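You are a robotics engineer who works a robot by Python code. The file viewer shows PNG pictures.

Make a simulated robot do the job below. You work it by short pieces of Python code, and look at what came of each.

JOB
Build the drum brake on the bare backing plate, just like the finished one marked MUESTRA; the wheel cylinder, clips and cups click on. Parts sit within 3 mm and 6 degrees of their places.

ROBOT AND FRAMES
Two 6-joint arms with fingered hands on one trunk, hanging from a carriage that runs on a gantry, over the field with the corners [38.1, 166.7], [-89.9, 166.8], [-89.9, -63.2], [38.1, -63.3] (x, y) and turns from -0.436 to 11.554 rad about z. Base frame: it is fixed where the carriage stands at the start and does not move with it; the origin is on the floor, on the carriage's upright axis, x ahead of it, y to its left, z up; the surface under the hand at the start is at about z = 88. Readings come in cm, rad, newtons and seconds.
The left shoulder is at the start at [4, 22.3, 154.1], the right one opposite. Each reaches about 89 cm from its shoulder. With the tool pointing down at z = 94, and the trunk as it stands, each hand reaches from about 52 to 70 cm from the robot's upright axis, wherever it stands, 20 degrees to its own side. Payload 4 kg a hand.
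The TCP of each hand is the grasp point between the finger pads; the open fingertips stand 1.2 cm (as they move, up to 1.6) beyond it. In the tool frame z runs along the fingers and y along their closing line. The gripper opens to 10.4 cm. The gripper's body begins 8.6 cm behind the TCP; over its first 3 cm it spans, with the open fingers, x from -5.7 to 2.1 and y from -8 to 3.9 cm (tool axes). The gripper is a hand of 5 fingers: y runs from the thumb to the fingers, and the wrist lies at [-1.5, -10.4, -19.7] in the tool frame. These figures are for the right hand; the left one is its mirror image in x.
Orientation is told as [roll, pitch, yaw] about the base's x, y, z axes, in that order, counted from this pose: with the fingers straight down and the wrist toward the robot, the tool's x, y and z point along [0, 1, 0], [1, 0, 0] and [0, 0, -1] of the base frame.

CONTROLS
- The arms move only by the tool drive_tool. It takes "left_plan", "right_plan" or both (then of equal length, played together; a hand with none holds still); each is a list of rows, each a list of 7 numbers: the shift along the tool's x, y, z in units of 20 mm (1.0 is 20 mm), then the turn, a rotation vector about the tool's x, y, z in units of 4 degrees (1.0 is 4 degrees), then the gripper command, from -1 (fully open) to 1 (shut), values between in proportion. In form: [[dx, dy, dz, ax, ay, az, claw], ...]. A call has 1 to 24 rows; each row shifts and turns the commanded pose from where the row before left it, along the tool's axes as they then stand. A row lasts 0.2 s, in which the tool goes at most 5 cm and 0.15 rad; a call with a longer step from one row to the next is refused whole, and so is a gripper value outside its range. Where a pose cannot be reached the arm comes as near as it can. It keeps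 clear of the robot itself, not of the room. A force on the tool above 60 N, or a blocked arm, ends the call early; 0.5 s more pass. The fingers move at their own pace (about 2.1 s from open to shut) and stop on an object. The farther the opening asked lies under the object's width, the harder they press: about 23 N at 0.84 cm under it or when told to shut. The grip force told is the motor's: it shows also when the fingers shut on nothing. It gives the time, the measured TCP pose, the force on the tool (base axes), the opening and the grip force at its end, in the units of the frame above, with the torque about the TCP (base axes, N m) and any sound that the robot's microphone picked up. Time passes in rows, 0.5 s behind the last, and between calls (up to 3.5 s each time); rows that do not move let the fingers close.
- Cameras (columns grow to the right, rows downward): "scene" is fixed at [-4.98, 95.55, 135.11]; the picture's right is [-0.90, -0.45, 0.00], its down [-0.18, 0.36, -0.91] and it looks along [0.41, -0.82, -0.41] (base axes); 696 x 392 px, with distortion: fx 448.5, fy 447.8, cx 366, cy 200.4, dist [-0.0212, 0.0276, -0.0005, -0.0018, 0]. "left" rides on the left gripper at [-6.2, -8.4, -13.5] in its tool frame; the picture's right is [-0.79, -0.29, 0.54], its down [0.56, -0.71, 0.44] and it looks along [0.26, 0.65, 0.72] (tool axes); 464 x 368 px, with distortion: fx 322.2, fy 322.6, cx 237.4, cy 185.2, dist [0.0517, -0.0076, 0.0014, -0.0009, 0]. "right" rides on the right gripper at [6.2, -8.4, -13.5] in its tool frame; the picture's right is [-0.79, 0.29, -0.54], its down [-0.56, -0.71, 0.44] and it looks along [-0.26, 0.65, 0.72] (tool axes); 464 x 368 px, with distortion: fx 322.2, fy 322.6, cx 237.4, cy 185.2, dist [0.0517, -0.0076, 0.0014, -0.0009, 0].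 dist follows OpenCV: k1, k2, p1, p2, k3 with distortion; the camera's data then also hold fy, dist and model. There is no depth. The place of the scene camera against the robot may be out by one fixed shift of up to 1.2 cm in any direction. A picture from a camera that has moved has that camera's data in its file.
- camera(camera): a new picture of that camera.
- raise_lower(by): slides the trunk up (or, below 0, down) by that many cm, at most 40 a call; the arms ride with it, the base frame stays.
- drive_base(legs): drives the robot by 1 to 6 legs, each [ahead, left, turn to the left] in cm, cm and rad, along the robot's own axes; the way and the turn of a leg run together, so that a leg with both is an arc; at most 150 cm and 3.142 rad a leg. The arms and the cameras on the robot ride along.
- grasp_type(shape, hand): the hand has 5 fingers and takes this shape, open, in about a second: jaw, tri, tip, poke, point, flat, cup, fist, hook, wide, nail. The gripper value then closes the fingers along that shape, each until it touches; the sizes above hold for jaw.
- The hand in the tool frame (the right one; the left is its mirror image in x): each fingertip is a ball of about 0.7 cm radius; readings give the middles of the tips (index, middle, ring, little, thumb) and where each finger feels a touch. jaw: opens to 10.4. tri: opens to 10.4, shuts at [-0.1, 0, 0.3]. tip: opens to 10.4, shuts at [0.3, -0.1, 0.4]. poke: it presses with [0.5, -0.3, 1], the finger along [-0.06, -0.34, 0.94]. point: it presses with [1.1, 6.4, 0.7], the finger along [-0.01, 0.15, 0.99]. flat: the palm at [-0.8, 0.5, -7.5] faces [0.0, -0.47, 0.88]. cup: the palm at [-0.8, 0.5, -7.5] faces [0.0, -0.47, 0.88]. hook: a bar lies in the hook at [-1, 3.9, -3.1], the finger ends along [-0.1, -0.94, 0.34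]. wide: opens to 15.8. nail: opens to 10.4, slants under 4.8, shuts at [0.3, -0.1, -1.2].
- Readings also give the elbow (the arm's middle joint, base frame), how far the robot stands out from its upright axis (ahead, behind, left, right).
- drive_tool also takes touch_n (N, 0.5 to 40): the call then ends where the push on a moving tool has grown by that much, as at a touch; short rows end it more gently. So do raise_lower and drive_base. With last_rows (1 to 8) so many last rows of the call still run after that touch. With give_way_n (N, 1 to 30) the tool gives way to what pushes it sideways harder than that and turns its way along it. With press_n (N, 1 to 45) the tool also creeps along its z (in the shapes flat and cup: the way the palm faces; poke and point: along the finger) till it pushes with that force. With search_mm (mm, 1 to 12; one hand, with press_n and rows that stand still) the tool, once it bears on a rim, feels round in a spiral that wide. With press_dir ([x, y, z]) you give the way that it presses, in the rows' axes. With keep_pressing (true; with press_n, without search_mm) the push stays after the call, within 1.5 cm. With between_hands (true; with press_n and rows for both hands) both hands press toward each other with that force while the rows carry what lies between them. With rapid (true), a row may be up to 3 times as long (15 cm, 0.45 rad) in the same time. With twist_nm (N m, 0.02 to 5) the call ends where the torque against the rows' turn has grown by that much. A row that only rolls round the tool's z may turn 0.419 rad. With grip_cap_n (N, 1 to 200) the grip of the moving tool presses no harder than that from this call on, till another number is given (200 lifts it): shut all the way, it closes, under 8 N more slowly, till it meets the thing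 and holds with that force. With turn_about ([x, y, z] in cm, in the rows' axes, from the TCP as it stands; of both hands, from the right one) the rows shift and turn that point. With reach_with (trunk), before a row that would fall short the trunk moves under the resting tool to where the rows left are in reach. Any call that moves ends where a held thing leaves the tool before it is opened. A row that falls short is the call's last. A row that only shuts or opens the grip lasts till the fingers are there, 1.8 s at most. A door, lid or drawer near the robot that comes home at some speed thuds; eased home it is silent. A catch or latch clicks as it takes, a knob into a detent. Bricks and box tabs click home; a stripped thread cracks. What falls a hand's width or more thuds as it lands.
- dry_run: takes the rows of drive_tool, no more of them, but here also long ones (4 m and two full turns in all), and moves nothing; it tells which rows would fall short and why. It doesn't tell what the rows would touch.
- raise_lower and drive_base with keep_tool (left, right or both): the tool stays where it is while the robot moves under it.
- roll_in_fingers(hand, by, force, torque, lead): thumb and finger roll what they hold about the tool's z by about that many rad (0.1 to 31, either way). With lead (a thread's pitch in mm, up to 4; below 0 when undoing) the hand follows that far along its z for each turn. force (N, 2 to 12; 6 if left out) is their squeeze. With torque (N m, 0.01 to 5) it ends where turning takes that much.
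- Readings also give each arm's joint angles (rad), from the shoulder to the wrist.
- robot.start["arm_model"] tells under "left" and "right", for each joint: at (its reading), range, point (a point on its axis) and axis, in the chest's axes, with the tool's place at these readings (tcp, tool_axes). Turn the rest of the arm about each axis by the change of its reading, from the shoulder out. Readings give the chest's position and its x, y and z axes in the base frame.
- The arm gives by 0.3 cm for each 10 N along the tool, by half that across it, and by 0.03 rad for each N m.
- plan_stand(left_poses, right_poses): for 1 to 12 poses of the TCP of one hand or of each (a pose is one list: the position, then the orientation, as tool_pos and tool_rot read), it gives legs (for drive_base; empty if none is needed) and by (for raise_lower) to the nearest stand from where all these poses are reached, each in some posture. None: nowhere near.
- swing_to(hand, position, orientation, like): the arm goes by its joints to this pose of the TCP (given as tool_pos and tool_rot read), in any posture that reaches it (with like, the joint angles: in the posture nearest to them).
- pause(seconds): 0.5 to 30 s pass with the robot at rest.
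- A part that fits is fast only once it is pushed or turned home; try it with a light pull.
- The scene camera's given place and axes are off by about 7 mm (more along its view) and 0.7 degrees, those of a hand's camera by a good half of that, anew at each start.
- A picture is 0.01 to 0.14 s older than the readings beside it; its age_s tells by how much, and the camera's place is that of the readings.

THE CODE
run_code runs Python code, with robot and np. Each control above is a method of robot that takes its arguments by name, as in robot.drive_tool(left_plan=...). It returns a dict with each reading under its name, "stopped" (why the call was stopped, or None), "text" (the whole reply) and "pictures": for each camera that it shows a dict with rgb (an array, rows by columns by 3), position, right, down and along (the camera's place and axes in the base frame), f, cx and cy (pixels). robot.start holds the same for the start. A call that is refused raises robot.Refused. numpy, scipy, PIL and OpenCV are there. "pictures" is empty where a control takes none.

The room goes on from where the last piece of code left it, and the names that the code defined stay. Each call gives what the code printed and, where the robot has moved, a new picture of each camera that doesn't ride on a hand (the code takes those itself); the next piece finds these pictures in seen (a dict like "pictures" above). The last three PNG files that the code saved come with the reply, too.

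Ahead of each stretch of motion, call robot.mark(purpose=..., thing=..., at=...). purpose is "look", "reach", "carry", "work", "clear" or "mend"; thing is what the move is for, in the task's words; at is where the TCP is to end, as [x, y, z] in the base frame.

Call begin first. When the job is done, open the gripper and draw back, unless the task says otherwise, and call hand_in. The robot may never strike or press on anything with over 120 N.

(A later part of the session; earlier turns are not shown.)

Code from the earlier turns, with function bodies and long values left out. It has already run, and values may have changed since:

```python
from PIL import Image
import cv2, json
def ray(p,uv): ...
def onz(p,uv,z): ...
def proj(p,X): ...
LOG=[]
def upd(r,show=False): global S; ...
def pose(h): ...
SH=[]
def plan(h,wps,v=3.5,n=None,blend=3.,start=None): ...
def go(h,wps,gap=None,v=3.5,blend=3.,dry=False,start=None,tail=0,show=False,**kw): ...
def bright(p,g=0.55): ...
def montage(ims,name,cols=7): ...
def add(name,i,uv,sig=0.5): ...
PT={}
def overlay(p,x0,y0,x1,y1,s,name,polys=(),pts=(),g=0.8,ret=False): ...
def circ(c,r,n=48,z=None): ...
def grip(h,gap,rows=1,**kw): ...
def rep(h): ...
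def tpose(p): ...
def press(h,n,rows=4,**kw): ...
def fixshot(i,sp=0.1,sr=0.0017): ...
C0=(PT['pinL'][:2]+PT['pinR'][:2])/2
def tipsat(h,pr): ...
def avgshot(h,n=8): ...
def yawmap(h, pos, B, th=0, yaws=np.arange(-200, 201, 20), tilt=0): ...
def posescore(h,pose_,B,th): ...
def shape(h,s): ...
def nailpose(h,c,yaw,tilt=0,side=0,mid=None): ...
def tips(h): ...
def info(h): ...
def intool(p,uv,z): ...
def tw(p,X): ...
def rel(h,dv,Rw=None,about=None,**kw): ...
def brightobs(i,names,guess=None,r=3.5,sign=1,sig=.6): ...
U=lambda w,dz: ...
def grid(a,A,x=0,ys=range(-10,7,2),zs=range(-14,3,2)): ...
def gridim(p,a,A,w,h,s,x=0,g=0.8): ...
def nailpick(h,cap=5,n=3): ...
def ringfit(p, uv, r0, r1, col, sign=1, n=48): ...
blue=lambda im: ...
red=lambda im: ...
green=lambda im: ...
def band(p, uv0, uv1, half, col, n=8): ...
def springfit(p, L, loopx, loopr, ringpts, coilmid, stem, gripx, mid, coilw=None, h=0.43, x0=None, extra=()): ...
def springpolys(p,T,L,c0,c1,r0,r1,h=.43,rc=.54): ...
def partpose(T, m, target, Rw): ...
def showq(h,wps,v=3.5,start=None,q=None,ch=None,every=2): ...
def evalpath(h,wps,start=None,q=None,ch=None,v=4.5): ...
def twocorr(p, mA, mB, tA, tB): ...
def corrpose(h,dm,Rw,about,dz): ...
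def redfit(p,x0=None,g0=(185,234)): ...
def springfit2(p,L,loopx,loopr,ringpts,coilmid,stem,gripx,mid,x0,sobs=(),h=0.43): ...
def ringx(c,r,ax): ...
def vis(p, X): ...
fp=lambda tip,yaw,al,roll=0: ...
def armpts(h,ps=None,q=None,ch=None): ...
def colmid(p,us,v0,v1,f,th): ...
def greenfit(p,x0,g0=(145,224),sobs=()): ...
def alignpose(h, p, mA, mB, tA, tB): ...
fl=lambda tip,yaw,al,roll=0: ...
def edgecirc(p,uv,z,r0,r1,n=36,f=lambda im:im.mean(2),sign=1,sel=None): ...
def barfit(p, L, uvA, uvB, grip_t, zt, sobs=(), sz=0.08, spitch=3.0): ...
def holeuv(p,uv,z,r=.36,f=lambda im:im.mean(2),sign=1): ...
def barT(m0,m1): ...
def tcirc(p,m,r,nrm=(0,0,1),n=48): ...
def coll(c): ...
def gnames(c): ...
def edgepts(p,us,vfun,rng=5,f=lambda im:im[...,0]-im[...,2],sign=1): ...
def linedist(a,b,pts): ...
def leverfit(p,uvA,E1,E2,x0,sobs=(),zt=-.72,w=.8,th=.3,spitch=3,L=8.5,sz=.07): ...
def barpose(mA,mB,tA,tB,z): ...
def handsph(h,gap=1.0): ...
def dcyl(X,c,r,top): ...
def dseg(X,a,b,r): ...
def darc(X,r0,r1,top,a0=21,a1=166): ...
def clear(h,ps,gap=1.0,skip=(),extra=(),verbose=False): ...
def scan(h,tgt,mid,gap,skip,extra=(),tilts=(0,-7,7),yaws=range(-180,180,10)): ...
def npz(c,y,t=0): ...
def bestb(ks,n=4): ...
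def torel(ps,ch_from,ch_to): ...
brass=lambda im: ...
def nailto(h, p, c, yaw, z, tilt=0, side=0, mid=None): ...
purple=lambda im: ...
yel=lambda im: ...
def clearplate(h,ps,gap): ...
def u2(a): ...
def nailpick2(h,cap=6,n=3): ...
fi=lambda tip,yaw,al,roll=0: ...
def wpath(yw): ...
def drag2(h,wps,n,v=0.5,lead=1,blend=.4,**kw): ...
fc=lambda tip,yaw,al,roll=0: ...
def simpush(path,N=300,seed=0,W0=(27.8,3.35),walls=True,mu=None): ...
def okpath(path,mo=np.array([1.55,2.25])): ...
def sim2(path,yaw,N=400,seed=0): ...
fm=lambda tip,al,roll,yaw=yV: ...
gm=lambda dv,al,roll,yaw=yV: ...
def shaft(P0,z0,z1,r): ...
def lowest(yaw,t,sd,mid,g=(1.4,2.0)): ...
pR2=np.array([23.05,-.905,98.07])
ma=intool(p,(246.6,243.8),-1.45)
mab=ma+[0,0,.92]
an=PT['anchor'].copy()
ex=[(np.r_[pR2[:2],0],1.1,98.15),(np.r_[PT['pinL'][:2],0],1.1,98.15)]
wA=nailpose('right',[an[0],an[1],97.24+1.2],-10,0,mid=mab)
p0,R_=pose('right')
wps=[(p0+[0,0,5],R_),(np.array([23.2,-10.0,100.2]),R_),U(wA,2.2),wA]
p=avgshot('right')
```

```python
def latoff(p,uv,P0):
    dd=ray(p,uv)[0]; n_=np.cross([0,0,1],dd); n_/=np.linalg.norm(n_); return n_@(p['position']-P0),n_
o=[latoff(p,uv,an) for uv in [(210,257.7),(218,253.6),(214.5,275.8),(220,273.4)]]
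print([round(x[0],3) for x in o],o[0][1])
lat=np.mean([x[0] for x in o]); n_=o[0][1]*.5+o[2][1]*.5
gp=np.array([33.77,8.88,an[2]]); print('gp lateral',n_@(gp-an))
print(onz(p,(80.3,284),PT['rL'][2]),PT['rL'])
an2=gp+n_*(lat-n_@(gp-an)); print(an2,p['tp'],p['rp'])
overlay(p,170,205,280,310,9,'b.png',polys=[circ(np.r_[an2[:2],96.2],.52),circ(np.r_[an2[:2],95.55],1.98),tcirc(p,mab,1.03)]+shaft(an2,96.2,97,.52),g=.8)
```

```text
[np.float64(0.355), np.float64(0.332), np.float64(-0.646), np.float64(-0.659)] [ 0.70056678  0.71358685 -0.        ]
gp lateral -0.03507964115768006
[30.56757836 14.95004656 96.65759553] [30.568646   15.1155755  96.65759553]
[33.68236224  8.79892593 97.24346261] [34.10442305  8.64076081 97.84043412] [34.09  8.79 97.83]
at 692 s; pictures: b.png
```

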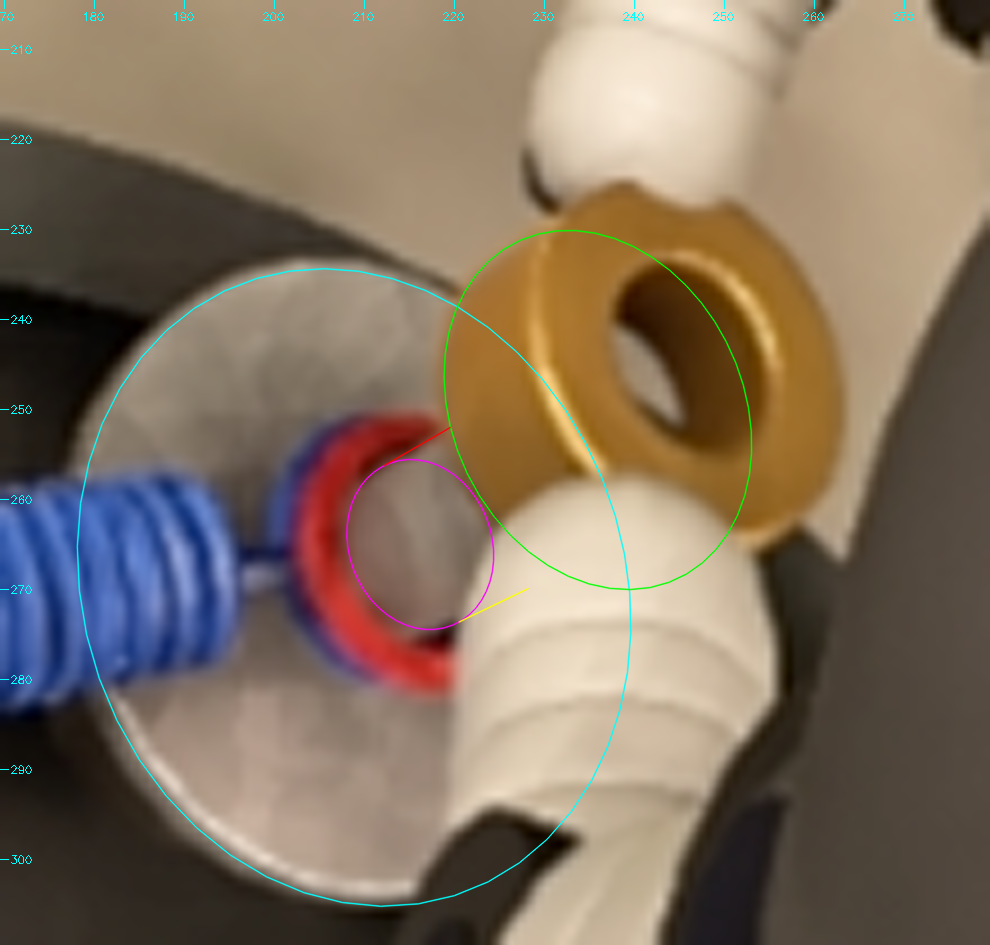

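```python
an2=np.array([33.73,8.74,97.24]); e=an2-tw(p,mab).ravel(); print(e)
p0,R_=pose('right')
go('right',[(p0+[e[0],e[1],-.8],R_),(p0+[e[0],e[1],-2.2],R_)],v=.35,blend=.3,touch_n=2.5); info('right')
p=avgshot('right'); print(tw(p,mab))
overlay(p,170,205,280,295,9,'b.png',polys=[tcirc(p,ma,1.05),tcirc(p,ma,.53),circ(an2,.3),circ(np.r_[an2[:2],95.55],1.98)],g=.7)
```

```text
[-0.12413687 -0.18122449 -1.1275394 ]
right pos [34.18, 8.62, 95.74] rot [-0.006, -0.005, -0.174] F [-0.6, -1.0, 1.6] T [0.02, 0.01, 0.0] gap 1.45 grip 6.4 t 694.1
{'right_touch': [[0.42, 0.84, -1.05], None, None, None, [0.03, -1.2, -1.21]], "right joints allow a turn about the tool's z of": [1.047, -2.618]}
idx [35.47  9.09 96.97] thumb [32.38  8.95 97.08] tool [0.68, 1.2, -1.23] [0.01, -1.82, -1.35]
touch [[35.08, 8.9, 96.79], None, None, None, [33.0, 8.87, 96.94]]
shot 250 right
[33.77597814  8.84094724 96.37386959]
at 694 s; pictures: scene, b.png
```

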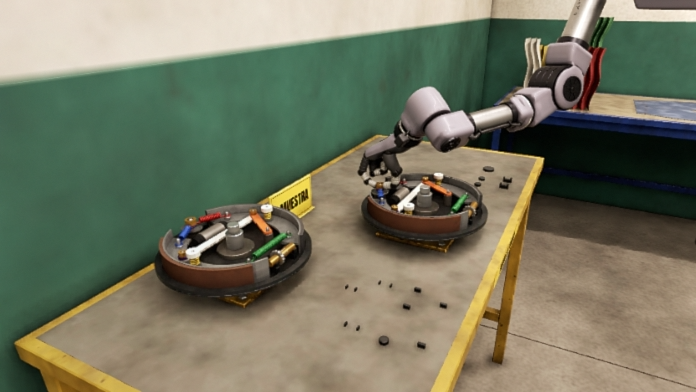

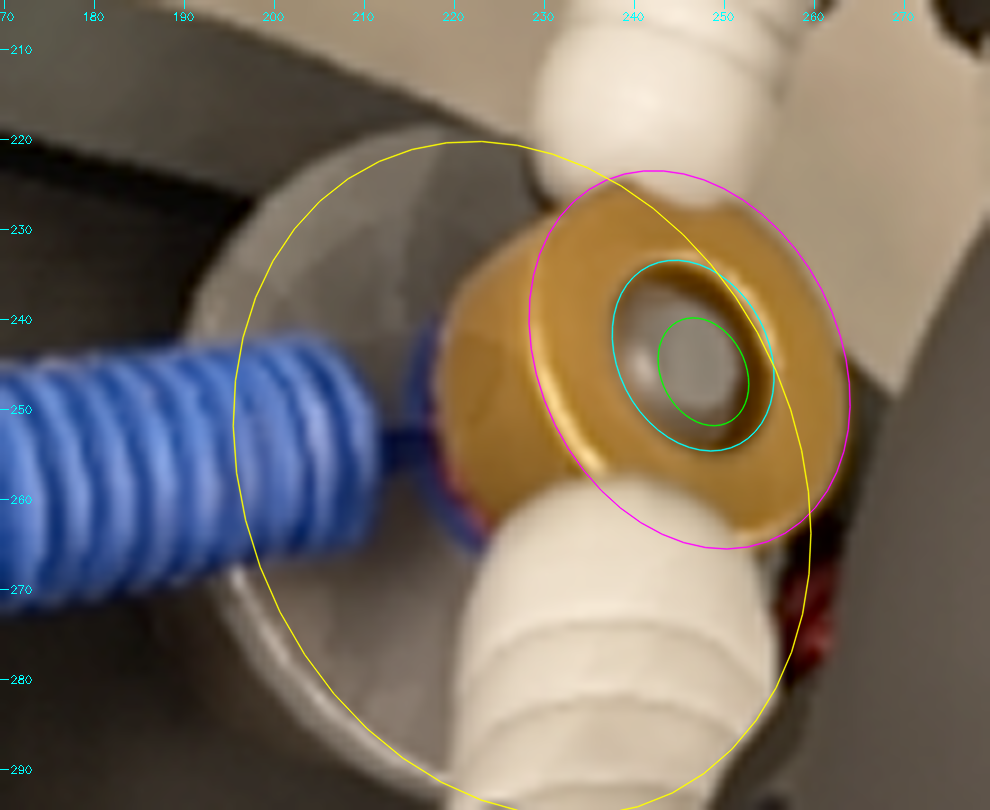

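```python
print([l for l in LOG[-1].items() if 'heard' in l[0]],[k for k in range(len(LOG)-4,len(LOG)) if 'heard' in LOG[k]])
robot.mark(purpose='work',thing='anchor pin clip',at=[34.15,8.6,95.5])
pdv=(pose('right')[1].T@[0,0,-1.]).tolist()
r=press('right',4,rows=6,grip_cap_n=18,press_dir=pdv); info('right')
p=avgshot('right'); print(tw(p,mab))
overlay(p,190,205,280,290,10,'b.png',polys=[tcirc(p,ma,1.05),tcirc(p,ma,.53)],g=.7)
```

```text
[] []
right pos [34.06, 8.61, 95.77] rot [-0.002, -0.011, -0.172] F [-1.0, 0.4, 3.4] T [0.03, -0.05, -0.01] gap 1.37 grip 18.2 t 695.4
{'left_mean force': [-0.19, 0.06, 0.02], 'right_mean force': [-0.15, -0.01, 2.83], 'right_touch': [[0.38, 0.73, -0.69], None, None, None, [-0.11, -1.29, -1.08]], "right joints allow a turn about the tool's z of": [0.873, -2.618], 'heard': 'snap'}
right pos [34.06, 8.61, 95.77] rot [-0.002, -0.011, -0.172] F [-1.0, 0.4, 3.4] T [0.03, -0.05, -0.01] gap 1.37 grip 18.2 t 695.4
{'left_mean force': [-0.19, 0.06, 0.02], 'right_mean force': [-0.15, -0.01, 2.83], 'right_touch': [[0.38, 0.73, -0.69], None, None, None, [-0.11, -1.29, -1.08]], "right joints allow a turn about the tool's z of": [0.873, -2.618], 'heard': 'snap'}
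idx [35.27  9.09 96.98] thumb [32.24  8.79 97.12] tool [0.68, 1.12, -1.2] [-0.14, -1.81, -1.37]
touch [[34.84, 8.86, 96.47], None, None, None, [32.76, 8.73, 96.84]]
shot 251 right
[33.92728796  8.86083015 96.34612776]
at 695 s; pictures: scene, b.png
```

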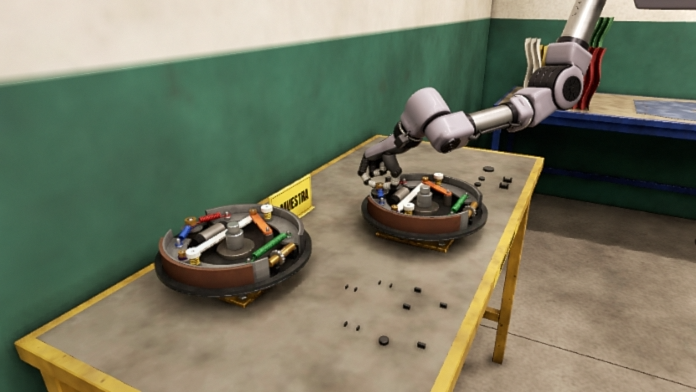

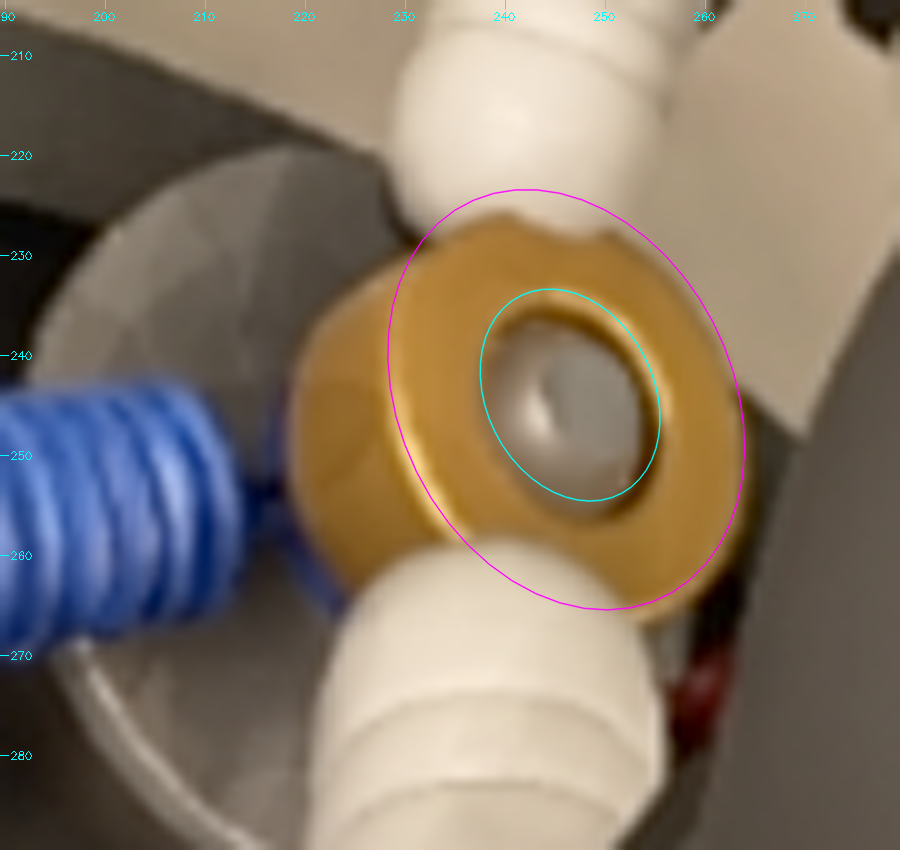

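```python
rel('right',[0,0,.42],v=.2,tail=3); info('right')
```

```text
right pos [34.02, 8.7, 95.84] rot [-0.004, -0.009, -0.172] F [1.7, 0.5, -4.1] T [-0.04, -0.07, -0.01] gap 1.25 grip 17.9 t 696.9
{'left_mean force': [0.11, 0.38, -0.02], 'right_mean force': [1.17, 1.24, -3.62], 'right_touch': [[0.36, 0.83, -0.69], None, None, None, [-0.11, -1.21, -1.16]], "right joints allow a turn about the tool's z of": [1.047, -2.618]}
idx [35.31  9.2  96.92] thumb [32.31  8.97 97.11] tool [0.71, 1.19, -1.07] [-0.03, -1.72, -1.29]
touch [[34.89, 8.92, 96.54], None, None, None, [32.8, 8.81, 96.99]]
at 697 s; pictures: scene
```

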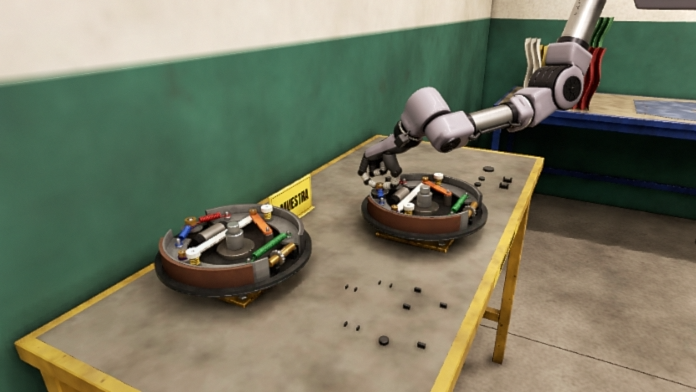

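```python
robot.mark(purpose='clear',thing='anchor pin clip',at=[34,8.7,99.5])
grip('right',2.5,rows=1,grip_cap_n=6)
rel('right',[0,0,3.4],v=1.2); info('right')
p=avgshot('right')
overlay(p,40,200,280,368,4,'b.png',polys=[circ(np.r_[an[:2],97.24],1.03)],g=.8)
a_,A_=tpose(p); cpos=A_.T@(p['position']-a_); CR=A_.T@np.c_[p['right'],p['down'],p['along']]
rimp=np.vstack([circ([C0[0],C0[1],96.9],12.9,24),circ([C0[0],C0[1],93.5],14,24)])
res=[]
for yaw in (-10,10,30,50):
  for tilt in (-30,-20,-10,0,10,20,30):
    R_=nailpose('right',[0,0,0],yaw,tilt)[1]; Rc=R_@CR
    for dist in (36,40,44):
      dd=Rc@np.array([(118-237)/322,(170-185)/322,1]); dd/=np.linalg.norm(dd)
      cp=np.array([C0[0],C0[1],95.5])-dist*dd; tp_=cp-R_@cpos
      X=(rimp-cp)@Rc; uv=X[:,:2]/X[:,2:]*322+[237,185]
      if uv[:,0].min()>-5 and uv[:,0].max()<245:
        res.append((yaw,tilt,dist,tp_.round(1),round(np.degrees(np.arccos(-dd[2]))),round(evalpath('right',[(tp_,R_)])[0],2)))
for r_ in res:
    if r_[-1]>.1: print(r_)
```

```text
right pos [34.01, 8.65, 99.24] rot [-0.005, -0.005, -0.174] F [-0.4, 0.4, -0.1] T [0.0, -0.03, 0.01] gap 2.59 grip 0.0 t 700.3
{"right joints allow a turn about the tool's z of": [1.222, -2.793]}
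idx [ 36.04   9.12 100.48] thumb [ 31.89   9.03 100.59] tool [0.81, 1.92, -1.23] [0.0, -2.15, -1.36]
shot 252 right
at 700 s; pictures: scene, b.png
```

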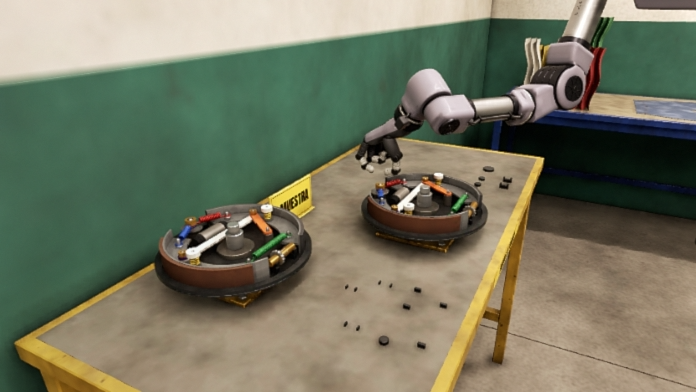

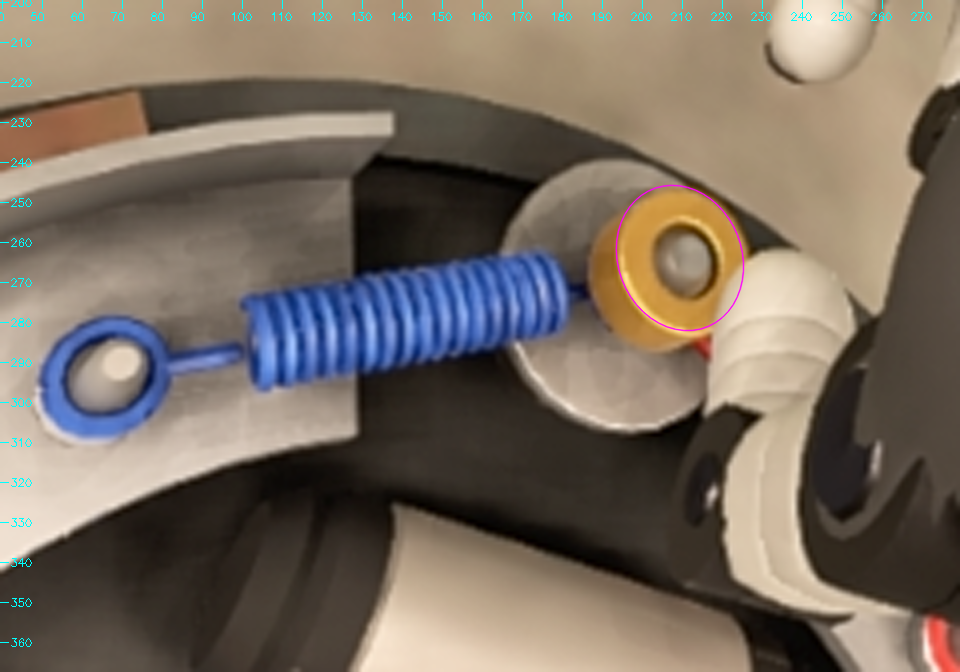

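```python
res=[]
for yaw in (-30,-10,10,30,50):
  for tilt in (-20,0,20,35):
    R_=nailpose('right',[0,0,0],yaw,tilt)[1]; Rc=R_@CR
    for dist in (36,42,48):
      dd=Rc@np.array([(135-237)/322,(150-185)/322,1]); dd/=np.linalg.norm(dd)
      cp=np.array([C0[0],C0[1],95.5])-dist*dd; tp_=cp-R_@cpos
      X=(rimp-cp)@Rc; uv=X[:,:2]/X[:,2:]*322+[237,185]
      res.append((yaw,tilt,dist,tp_.round(1).tolist(),round(np.degrees(np.arccos(-dd[2]))),int(uv[:,0].min()),int(uv[:,0].max()),round(float(evalpath('right',[(tp_,R_)])[0]),2)))
for r_ in res:
    if r_[-1]>.05: print(r_)
```

```text
(50, 0, 36, [20.7, -6.3, 110.5], 37, -36, 242, 0.09)
(50, 20, 36, [18.0, -9.7, 105.1], 57, -41, 239, 0.18)
(50, 35, 36, [16.7, -11.1, 100.3], 72, -36, 239, 0.14)
(50, 35, 42, [13.3, -15.7, 102.1], 72, -2, 225, 0.13)
at 700 s; pictures: none, as the robot has not moved
```

```python
print([ (k,v) for k,v in robot.start.items() if 'chest' in k or 'trunk' in k or 'lift' in k]); print(robot.start['arm_model']['right']['slides'])
for yaw,tp_ in ((35,[17,-8,103]),(40,[18,-9,103]),(30,[16,-7,103]),(45,[19,-10,103])):
    R_=nailpose('right',[0,0,0],yaw,0)[1]; Rc=R_@CR; tp_=np.array(tp_,float)
    for up in (12,16):
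        cp=tp_+[0,0,up]+R_@cpos; X=(rimp-cp)@Rc; uv=X[:,:2]/X[:,2:]*322+[237,185]
        print(yaw,tp_,up,uv.min(0).round(),uv.max(0).round(),round(float(evalpath('right',[(np.array([31,5.5,102.]),nailpose('right',[0,0,0],0)[1]),(tp_,R_)])[0]),2))
```

```text
[('trunk travel left (down, up)', [-71.4, 8.6]), ('chest position', [0.01, 0.04, 154.16]), ('chest axes', [[1.0, 0.0, 0.0], [0.0, 1.0, 0.0], [0.0, 0.0, 1.0]])]
[False, False, False, False, False, False, False]
35 [ 17.  -8. 103.] 12 [-45.  54.] [214. 275.] 0.18
35 [ 17.  -8. 103.] 16 [-42.  77.] [200. 283.] 0.18
40 [ 18.  -9. 103.] 12 [-40.  51.] [215. 268.] 0.22
40 [ 18.  -9. 103.] 16 [-37.  73.] [201. 277.] 0.22
30 [ 16.  -7. 103.] 12 [-49.  57.] [212. 281.] 0.06
30 [ 16.  -7. 103.] 16 [-45.  80.] [199. 289.] 0.06
45 [ 19. -10. 103.] 12 [-32.  48.] [216. 261.] 0.21
45 [ 19. -10. 103.] 16 [-30.  71.] [202. 271.] 0.21
at 700 s; pictures: none, as the robot has not moved
```

```python
res=[]
for yaw in (35,45,55):
  for x in (13,15,17,19):
    for y in (-13,-11,-9,-7,-5):
        R_=nailpose('right',[0,0,0],yaw,0)[1]; Rc=R_@CR; tp_=np.array([x,y,103.])
        cp=tp_+[0,0,13]+R_@cpos; X=(rimp[:25]-cp)@Rc; uv=X[:,:2]/X[:,2:]*322+[237,185]
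        if uv[:,0].min()>-6 and uv[:,0].max()<250:
            s_=round(float(evalpath('right',[(np.array([31,5.5,102.]),nailpose('right',[0,0,0],0)[1]),(tp_,R_)])[0]),2)
            if s_>.1: print(yaw,tp_,uv.min(0).round(),uv.max(0).round(),s_)
```

```text
35 [ 13. -13. 103.] [-0. 30.] [214. 202.] 0.13
45 [ 13. -11. 103.] [50. 55.] [243. 224.] 0.12
45 [ 13.  -9. 103.] [54. 66.] [248. 240.] 0.11
45 [ 15. -13. 103.] [25. 41.] [227. 211.] 0.12
45 [ 15. -11. 103.] [29. 52.] [232. 227.] 0.14
45 [ 15.  -9. 103.] [32. 64.] [237. 244.] 0.17
45 [ 15.  -7. 103.] [36. 77.] [242. 262.] 0.15
45 [ 17. -13. 103.] [ 2. 38.] [217. 214.] 0.14
45 [ 17. -11. 103.] [ 6. 50.] [221. 231.] 0.17
45 [ 17.  -9. 103.] [ 9. 62.] [226. 249.] 0.19
45 [ 17.  -7. 103.] [12. 75.] [231. 267.] 0.2
45 [ 17.  -5. 103.] [16. 87.] [237. 286.] 0.18
55 [ 17. -13. 103.] [45. 51.] [240. 220.] 0.13
55 [ 17. -11. 103.] [45. 62.] [243. 236.] 0.15
55 [ 17.  -9. 103.] [45. 73.] [246. 253.] 0.18
55 [ 17.  -7. 103.] [45. 84.] [249. 271.] 0.21
55 [ 19. -13. 103.] [23. 47.] [229. 220.] 0.16
55 [ 19. -11. 103.] [22. 58.] [232. 237.] 0.18
55 [ 19.  -9. 103.] [22. 69.] [235. 255.] 0.2
55 [ 19.  -7. 103.] [21. 81.] [238. 273.] 0.23
55 [ 19.  -5. 103.] [20. 93.] [241. 293.] 0.22
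at 700 s; pictures: none, as the robot has not moved
```

```python
robot.mark(purpose='clear',thing='finished drum brake',at=[17,-8,116])
go('right',[(np.array([31,5.5,102.5]),nailpose('right',[0,0,0],0)[1]),(np.array([17,-8,103.]),nailpose('right',[0,0,0],45)[1])],gap=10.4,v=3.2)
upd(robot.raise_lower(by=13)); info('right'); rep('left')
p=avgshot('right',12)
overlay(p,0,50,260,290,4,'a.png',g=.85)
```

```text
right pos [16.94, -8.18, 116.03] rot [0.003, 0.006, 0.783] F [-0.3, -0.2, 0.4] T [0.03, 0.01, 0.0] gap 10.31 grip 0.0 t 705.1
idx [ 20.24  -3.37 115.65] thumb [ 12.79 -12.31 115.9 ] tool [1.08, 5.73, 0.35] [0.0, -5.86, 0.17]
left pos [-26.54, 33.2, 117.02] rot [-0.002, -0.001, -0.166] F [-0.1, -0.3, -0.6] T [-0.01, -0.03, -0.03] gap 1.66 grip 0.1 t 705.1
shot 253 right
at 705 s; pictures: scene, a.png
```

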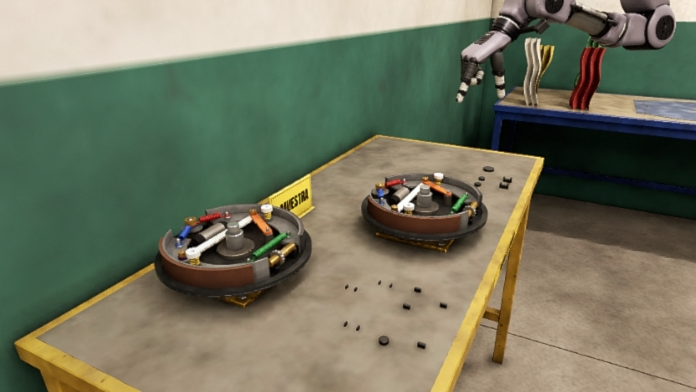

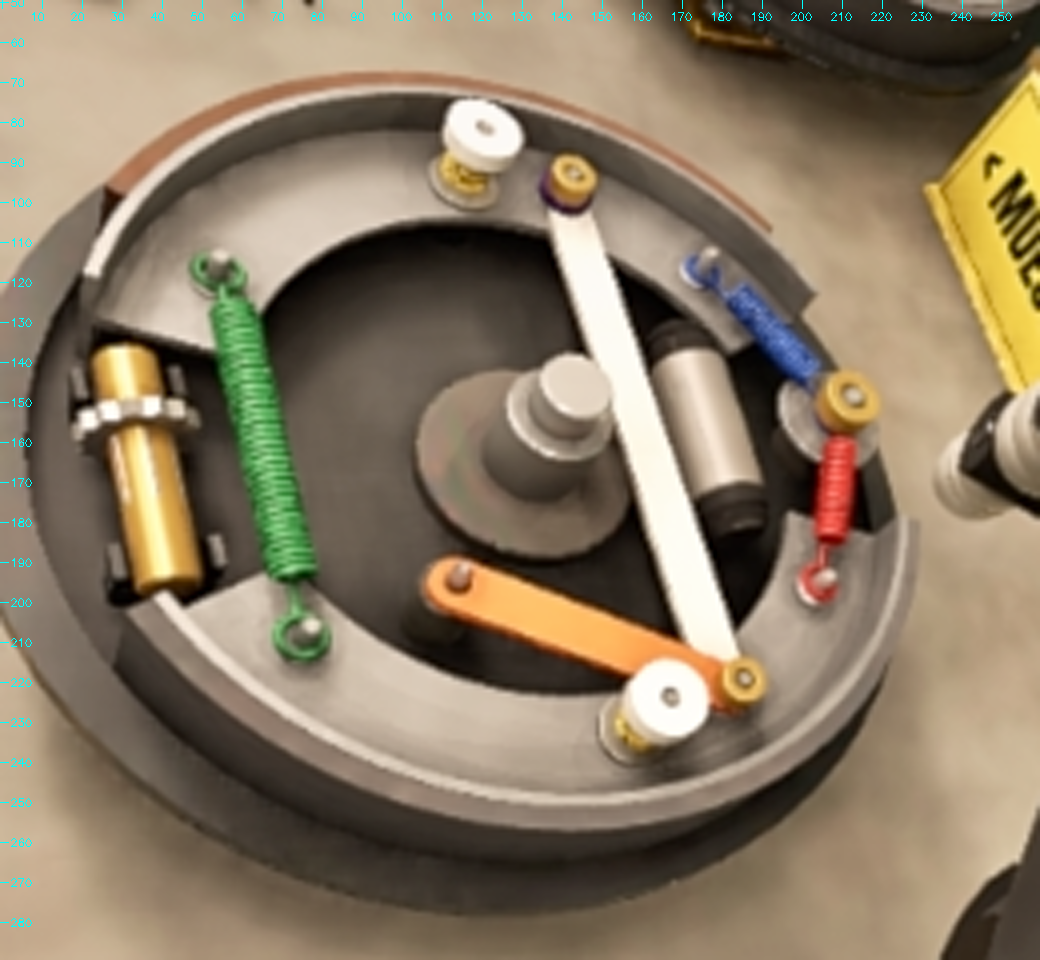

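```python
CM=np.array([48.02,41.76,96.])
cand=[]
for q_ in SH:
    if q_['h']=='scene': continue
    X=circ(CM,12,16); Z=(X-q_['position'])@q_['along']
    if Z.min()<5: continue
    uv=proj(q_,X); ins=((uv[:,0]>0)&(uv[:,0]<464)&(uv[:,1]>0)&(uv[:,1]<368)).mean()
    if ins>.75: cand.append((q_['i'],q_['h'],round(ins,2),round(np.linalg.norm(q_['position']-CM)),proj(q_,CM).round().tolist()))
print(cand)
def rect(q_,c,z,half=14.5,n=520):
    g=np.linspace(half,-half,n); X,Y=np.meshgrid(g,g,indexing='ij')
    Pw=np.c_[c[0]+X.ravel(),c[1]+Y.ravel(),np.full(n*n,z)]
    uv=proj(q_,Pw).reshape(n,n,2).astype(np.float32)
    return cv2.remap(bright(q_,.85),uv[...,0],uv[...,1],cv2.INTER_CUBIC)
cand.sort(key=lambda c_:(-c_[2],c_[3]))
ims=[rect(p,C0,96.)]+[rect(SH[c_[0]],CM,96.) for c_ in cand[:5]]
montage(ims,'a.png',cols=3)
ps_=avgshot('scene',8)
A1=overlay(ps_,140,185,330,315,5,'',ret=True); A2=overlay(ps_,345,150,505,265,6,'',ret=True)
Image.fromarray(A1).save('b.png'); Image.fromarray(A2).save('c.png')
```

```text
[(0, 'left', np.float64(1.0), 37, [327.0, 182.0]), (5, 'left', np.float64(0.82), 39, [203.0, 272.0]), (8, 'right', np.float64(1.0), 68, [326.0, 78.0]), (9, 'left', np.float64(1.0), 60, [153.0, 101.0]), (16, 'right', np.float64(1.0), 56, [360.0, 134.0]), (21, 'right', np.float64(0.82), 49, [409.0, 218.0]), (25, 'right', np.float64(1.0), 89, [268.0, 103.0]), (127, 'left', np.float64(0.76), 54, [36.0, 214.0]), (197, 'right', np.float64(1.0), 46, [379.0, 83.0]), (199, 'right', np.float64(0.94), 46, [384.0, 78.0]), (201, 'right', np.float64(0.88), 46, [389.0, 73.0]), (203, 'right', np.float64(0.88), 46, [390.0, 72.0]), (204, 'right', np.float64(0.88), 46, [389.0, 72.0]), (205, 'right', np.float64(1.0), 51, [338.0, 84.0]), (210, 'right', np.float64(0.82), 64, [408.0, 175.0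]), (223, 'right', np.float64(1.0), 70, [394.0, 96.0])]
shot 254 scene
at 705 s; pictures: a.png, b.png, c.png
```

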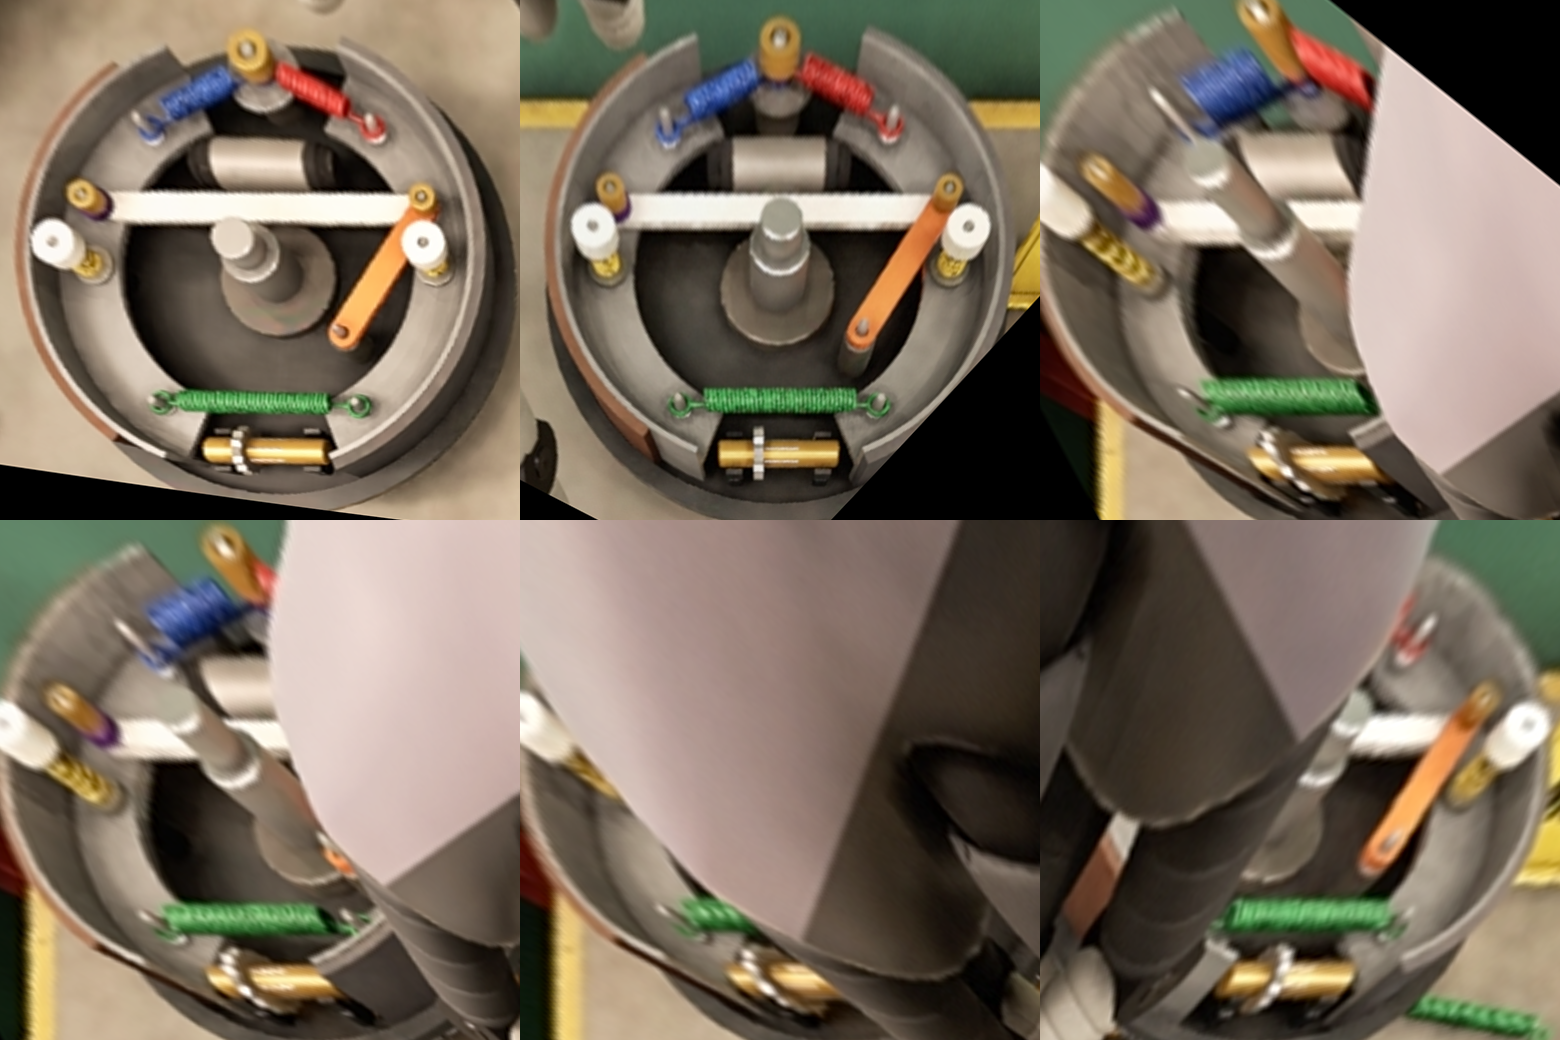

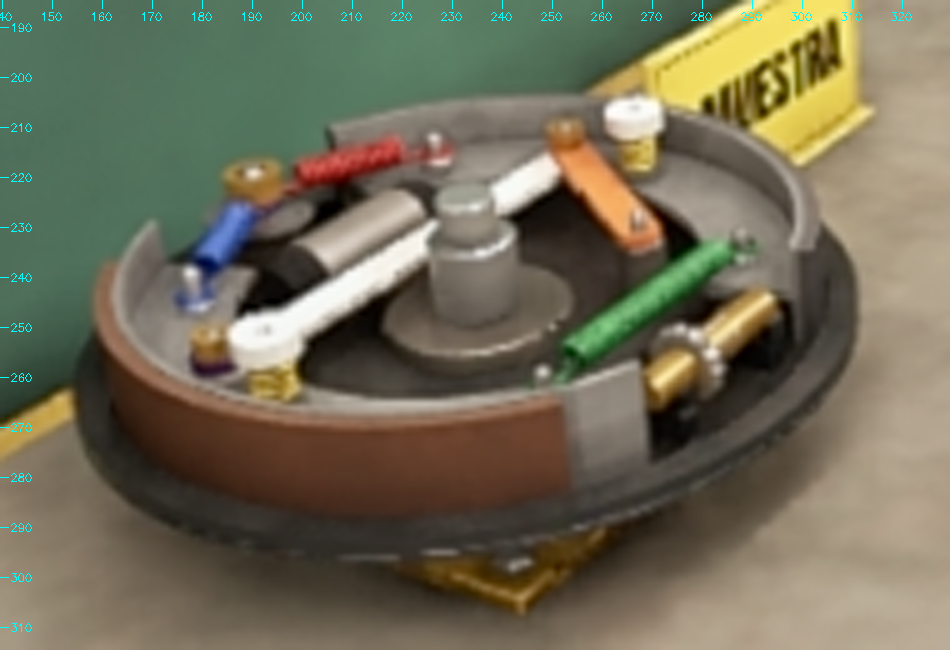

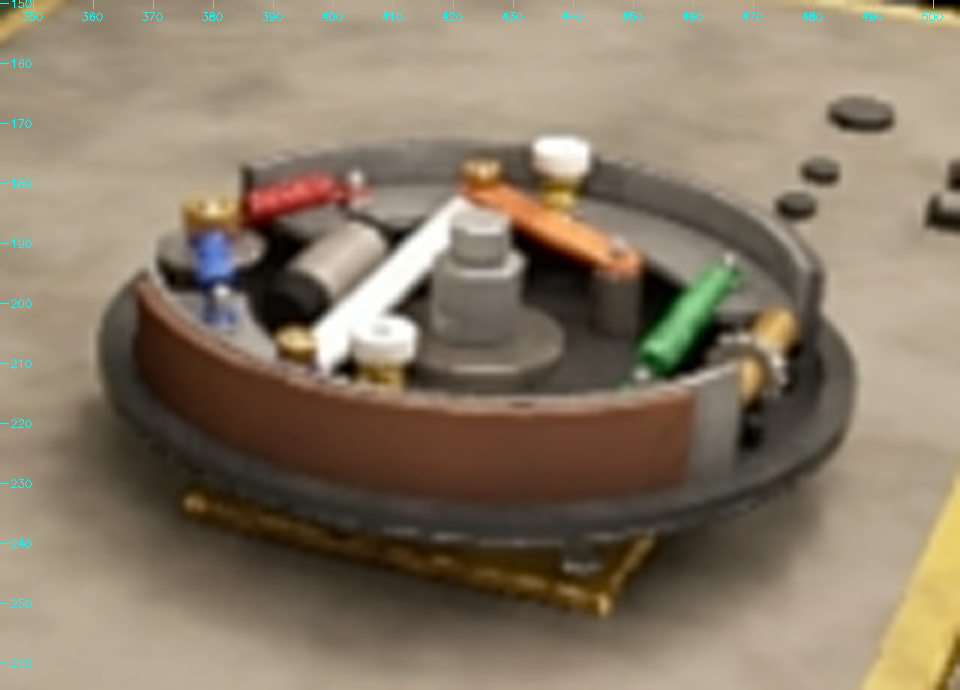

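```python
i=p['i']
for k,uv in dict(hub=(143.75,146.5),anchor=(213,148.75),lev=(114.5,191.75),rL=(177.25,113),rR=(206.5,193.75),gL=(54.5,114.5),gR=(77,206.25),pinL=(120.75,81.25),pinR2=(167,223.5),sL2=(143.25,93),sR=(185.75,219.25)).items(): add(k,i,uv,.6)
fixshot(i,sp=.3,sr=.01)
def rect2(q_,c,z,xr,yr,s=45):
    gx=np.arange(xr[1],xr[0],-1/s); gy=np.arange(yr[1],yr[0],-1/s); X,Y=np.meshgrid(gx,gy,indexing='ij')
    uv=proj(q_,np.c_[c[0]+X.ravel(),c[1]+Y.ravel(),np.full(X.size,z)]).reshape(X.shape+(2,)).astype(np.float32)
    im=np.ascontiguousarray(cv2.remap(bright(q_,.8),uv[...,0],uv[...,1],cv2.INTER_CUBIC))
    for y in range(int(np.ceil(yr[0])),int(yr[1])+1):
        u=int((yr[1]-y)*s); cv2.line(im,(u,0),(u,10),(0,255,255),1); cv2.putText(im,str(y),(u-6,22),0,.4,(0,255,255),1)
    for x in range(int(np.ceil(xr[0])),int(xr[1])+1):
        v=int((xr[1]-x)*s); cv2.line(im,(0,v),(10,v),(0,255,255),1); cv2.putText(im,str(x),(12,v+4),0,.4,(0,255,255),1)
    cv2.line(im,(int(yr[1]*s),0),(int(yr[1]*s),im.shape[0]),(255,0,255),1)
    return im
CMs=PT['m_hub']
rows=[np.hstack([rect2(p,C0,z,xr,(-7.5,7.5)),rect2(SH[0],CMs,z,xr,(-7.5,7.5))]) for z,xr in ((96.0,(6.5,12.5)),(95.2,(3.8,7.5)),(95.95,(-9.7,-6.2)),(94.9,(-13.2,-9)))]
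Image.fromarray(np.vstack(rows)).save('a.png'); print(p['position']-np.r_[C0[:2],96],SH[0]['position']-np.r_[CMs[:2],96])
```

```text
DP [ 0.16 -0.06 -0.05] [ 0.04 -0.02  0.26] [ 0.7 -0.3 -0.  -0.4  1.6 -0.1  0.3  0.7  0.4  0.5 -0.7 -0.8 -0.7 -2.  -0.5 -1.4 -0.6  1.7 -0.1  0.8 -0.   0.7]
[-16.46879124 -18.49635498  33.87495883] [-23.36633582   1.27674411  28.28172148]
at 705 s; pictures: a.png
```

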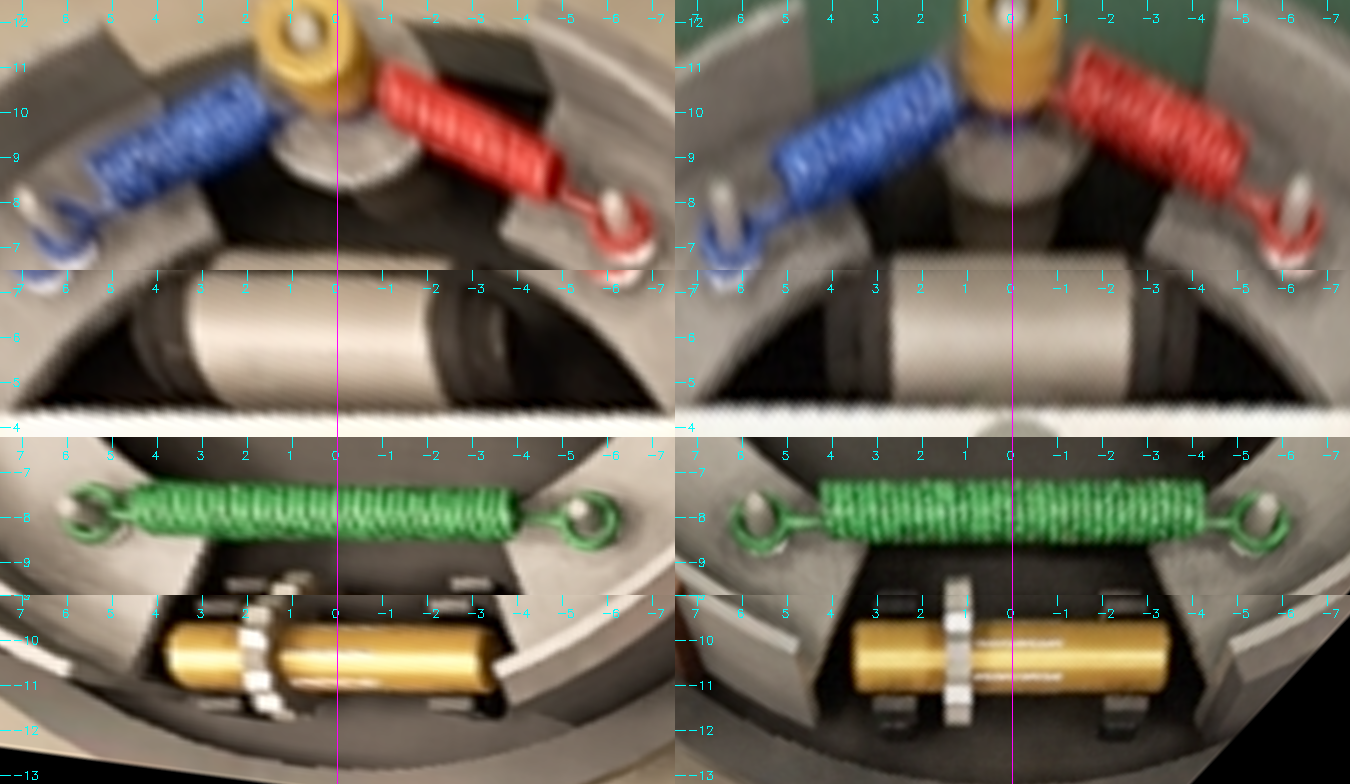

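```python
robot.mark(purpose='clear',thing='finished drum brake',at=[float(x) for x in pose('left')[0]])
grip('left',10.4,rows=1); rep('left'); rep('right')
ps_=avgshot('scene',8)
overlay(ps_,0,110,580,392,2.5 if False else 2,'a.png',g=.85)
```

```text
left pos [-26.54, 33.2, 117.06] rot [-0.002, 0.001, -0.166] F [0.3, 0.0, 0.2] T [0.0, -0.01, -0.01] gap 10.38 grip 0.1 t 707.1
{'left_mean force': [-0.07, 0.0, -0.06], 'right_mean force': [-0.01, 0.05, 0.02], "left joints allow a turn about the tool's z of": [0.873, -2.967]}
right pos [16.94, -8.19, 116.07] rot [0.003, 0.006, 0.783] F [0.0, 0.9, -0.3] T [-0.04, -0.01, 0.04] gap 10.31 grip 0.2 t 707.1
{'left_mean force': [-0.07, 0.0, -0.06], 'right_mean force': [-0.01, 0.05, 0.02], "left joints allow a turn about the tool's z of": [0.873, -2.967]}
shot 255 scene
at 707 s; pictures: scene, a.png
```

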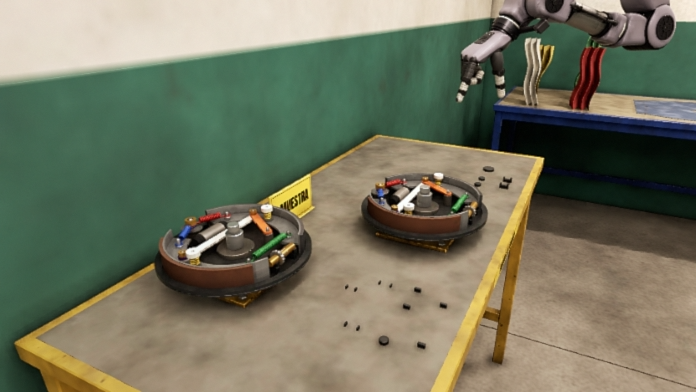

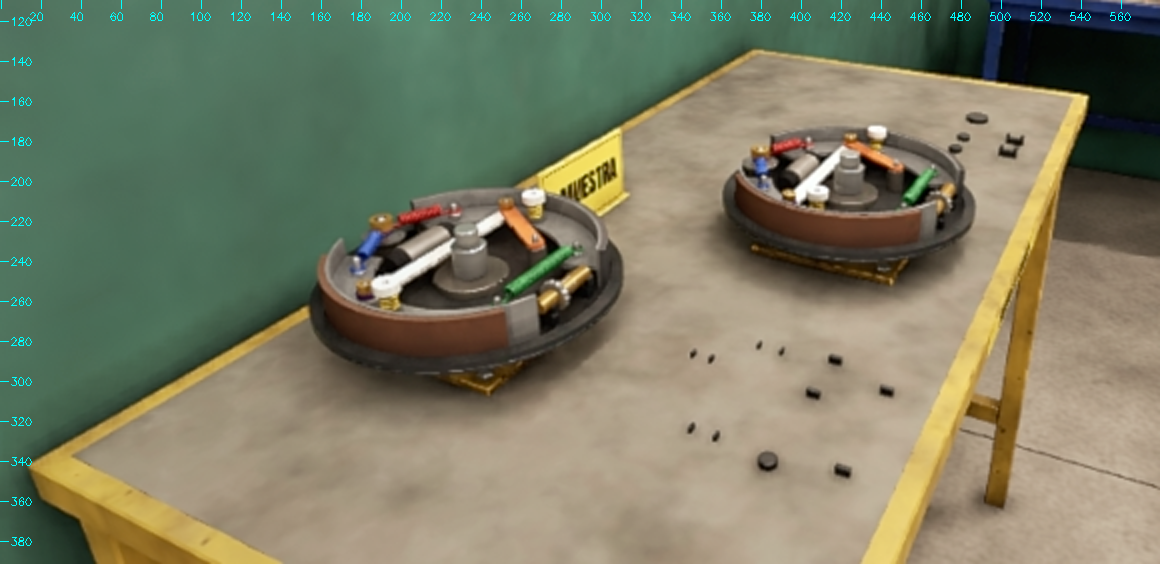

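Request:
hand_in()

```text
Handed in.
```

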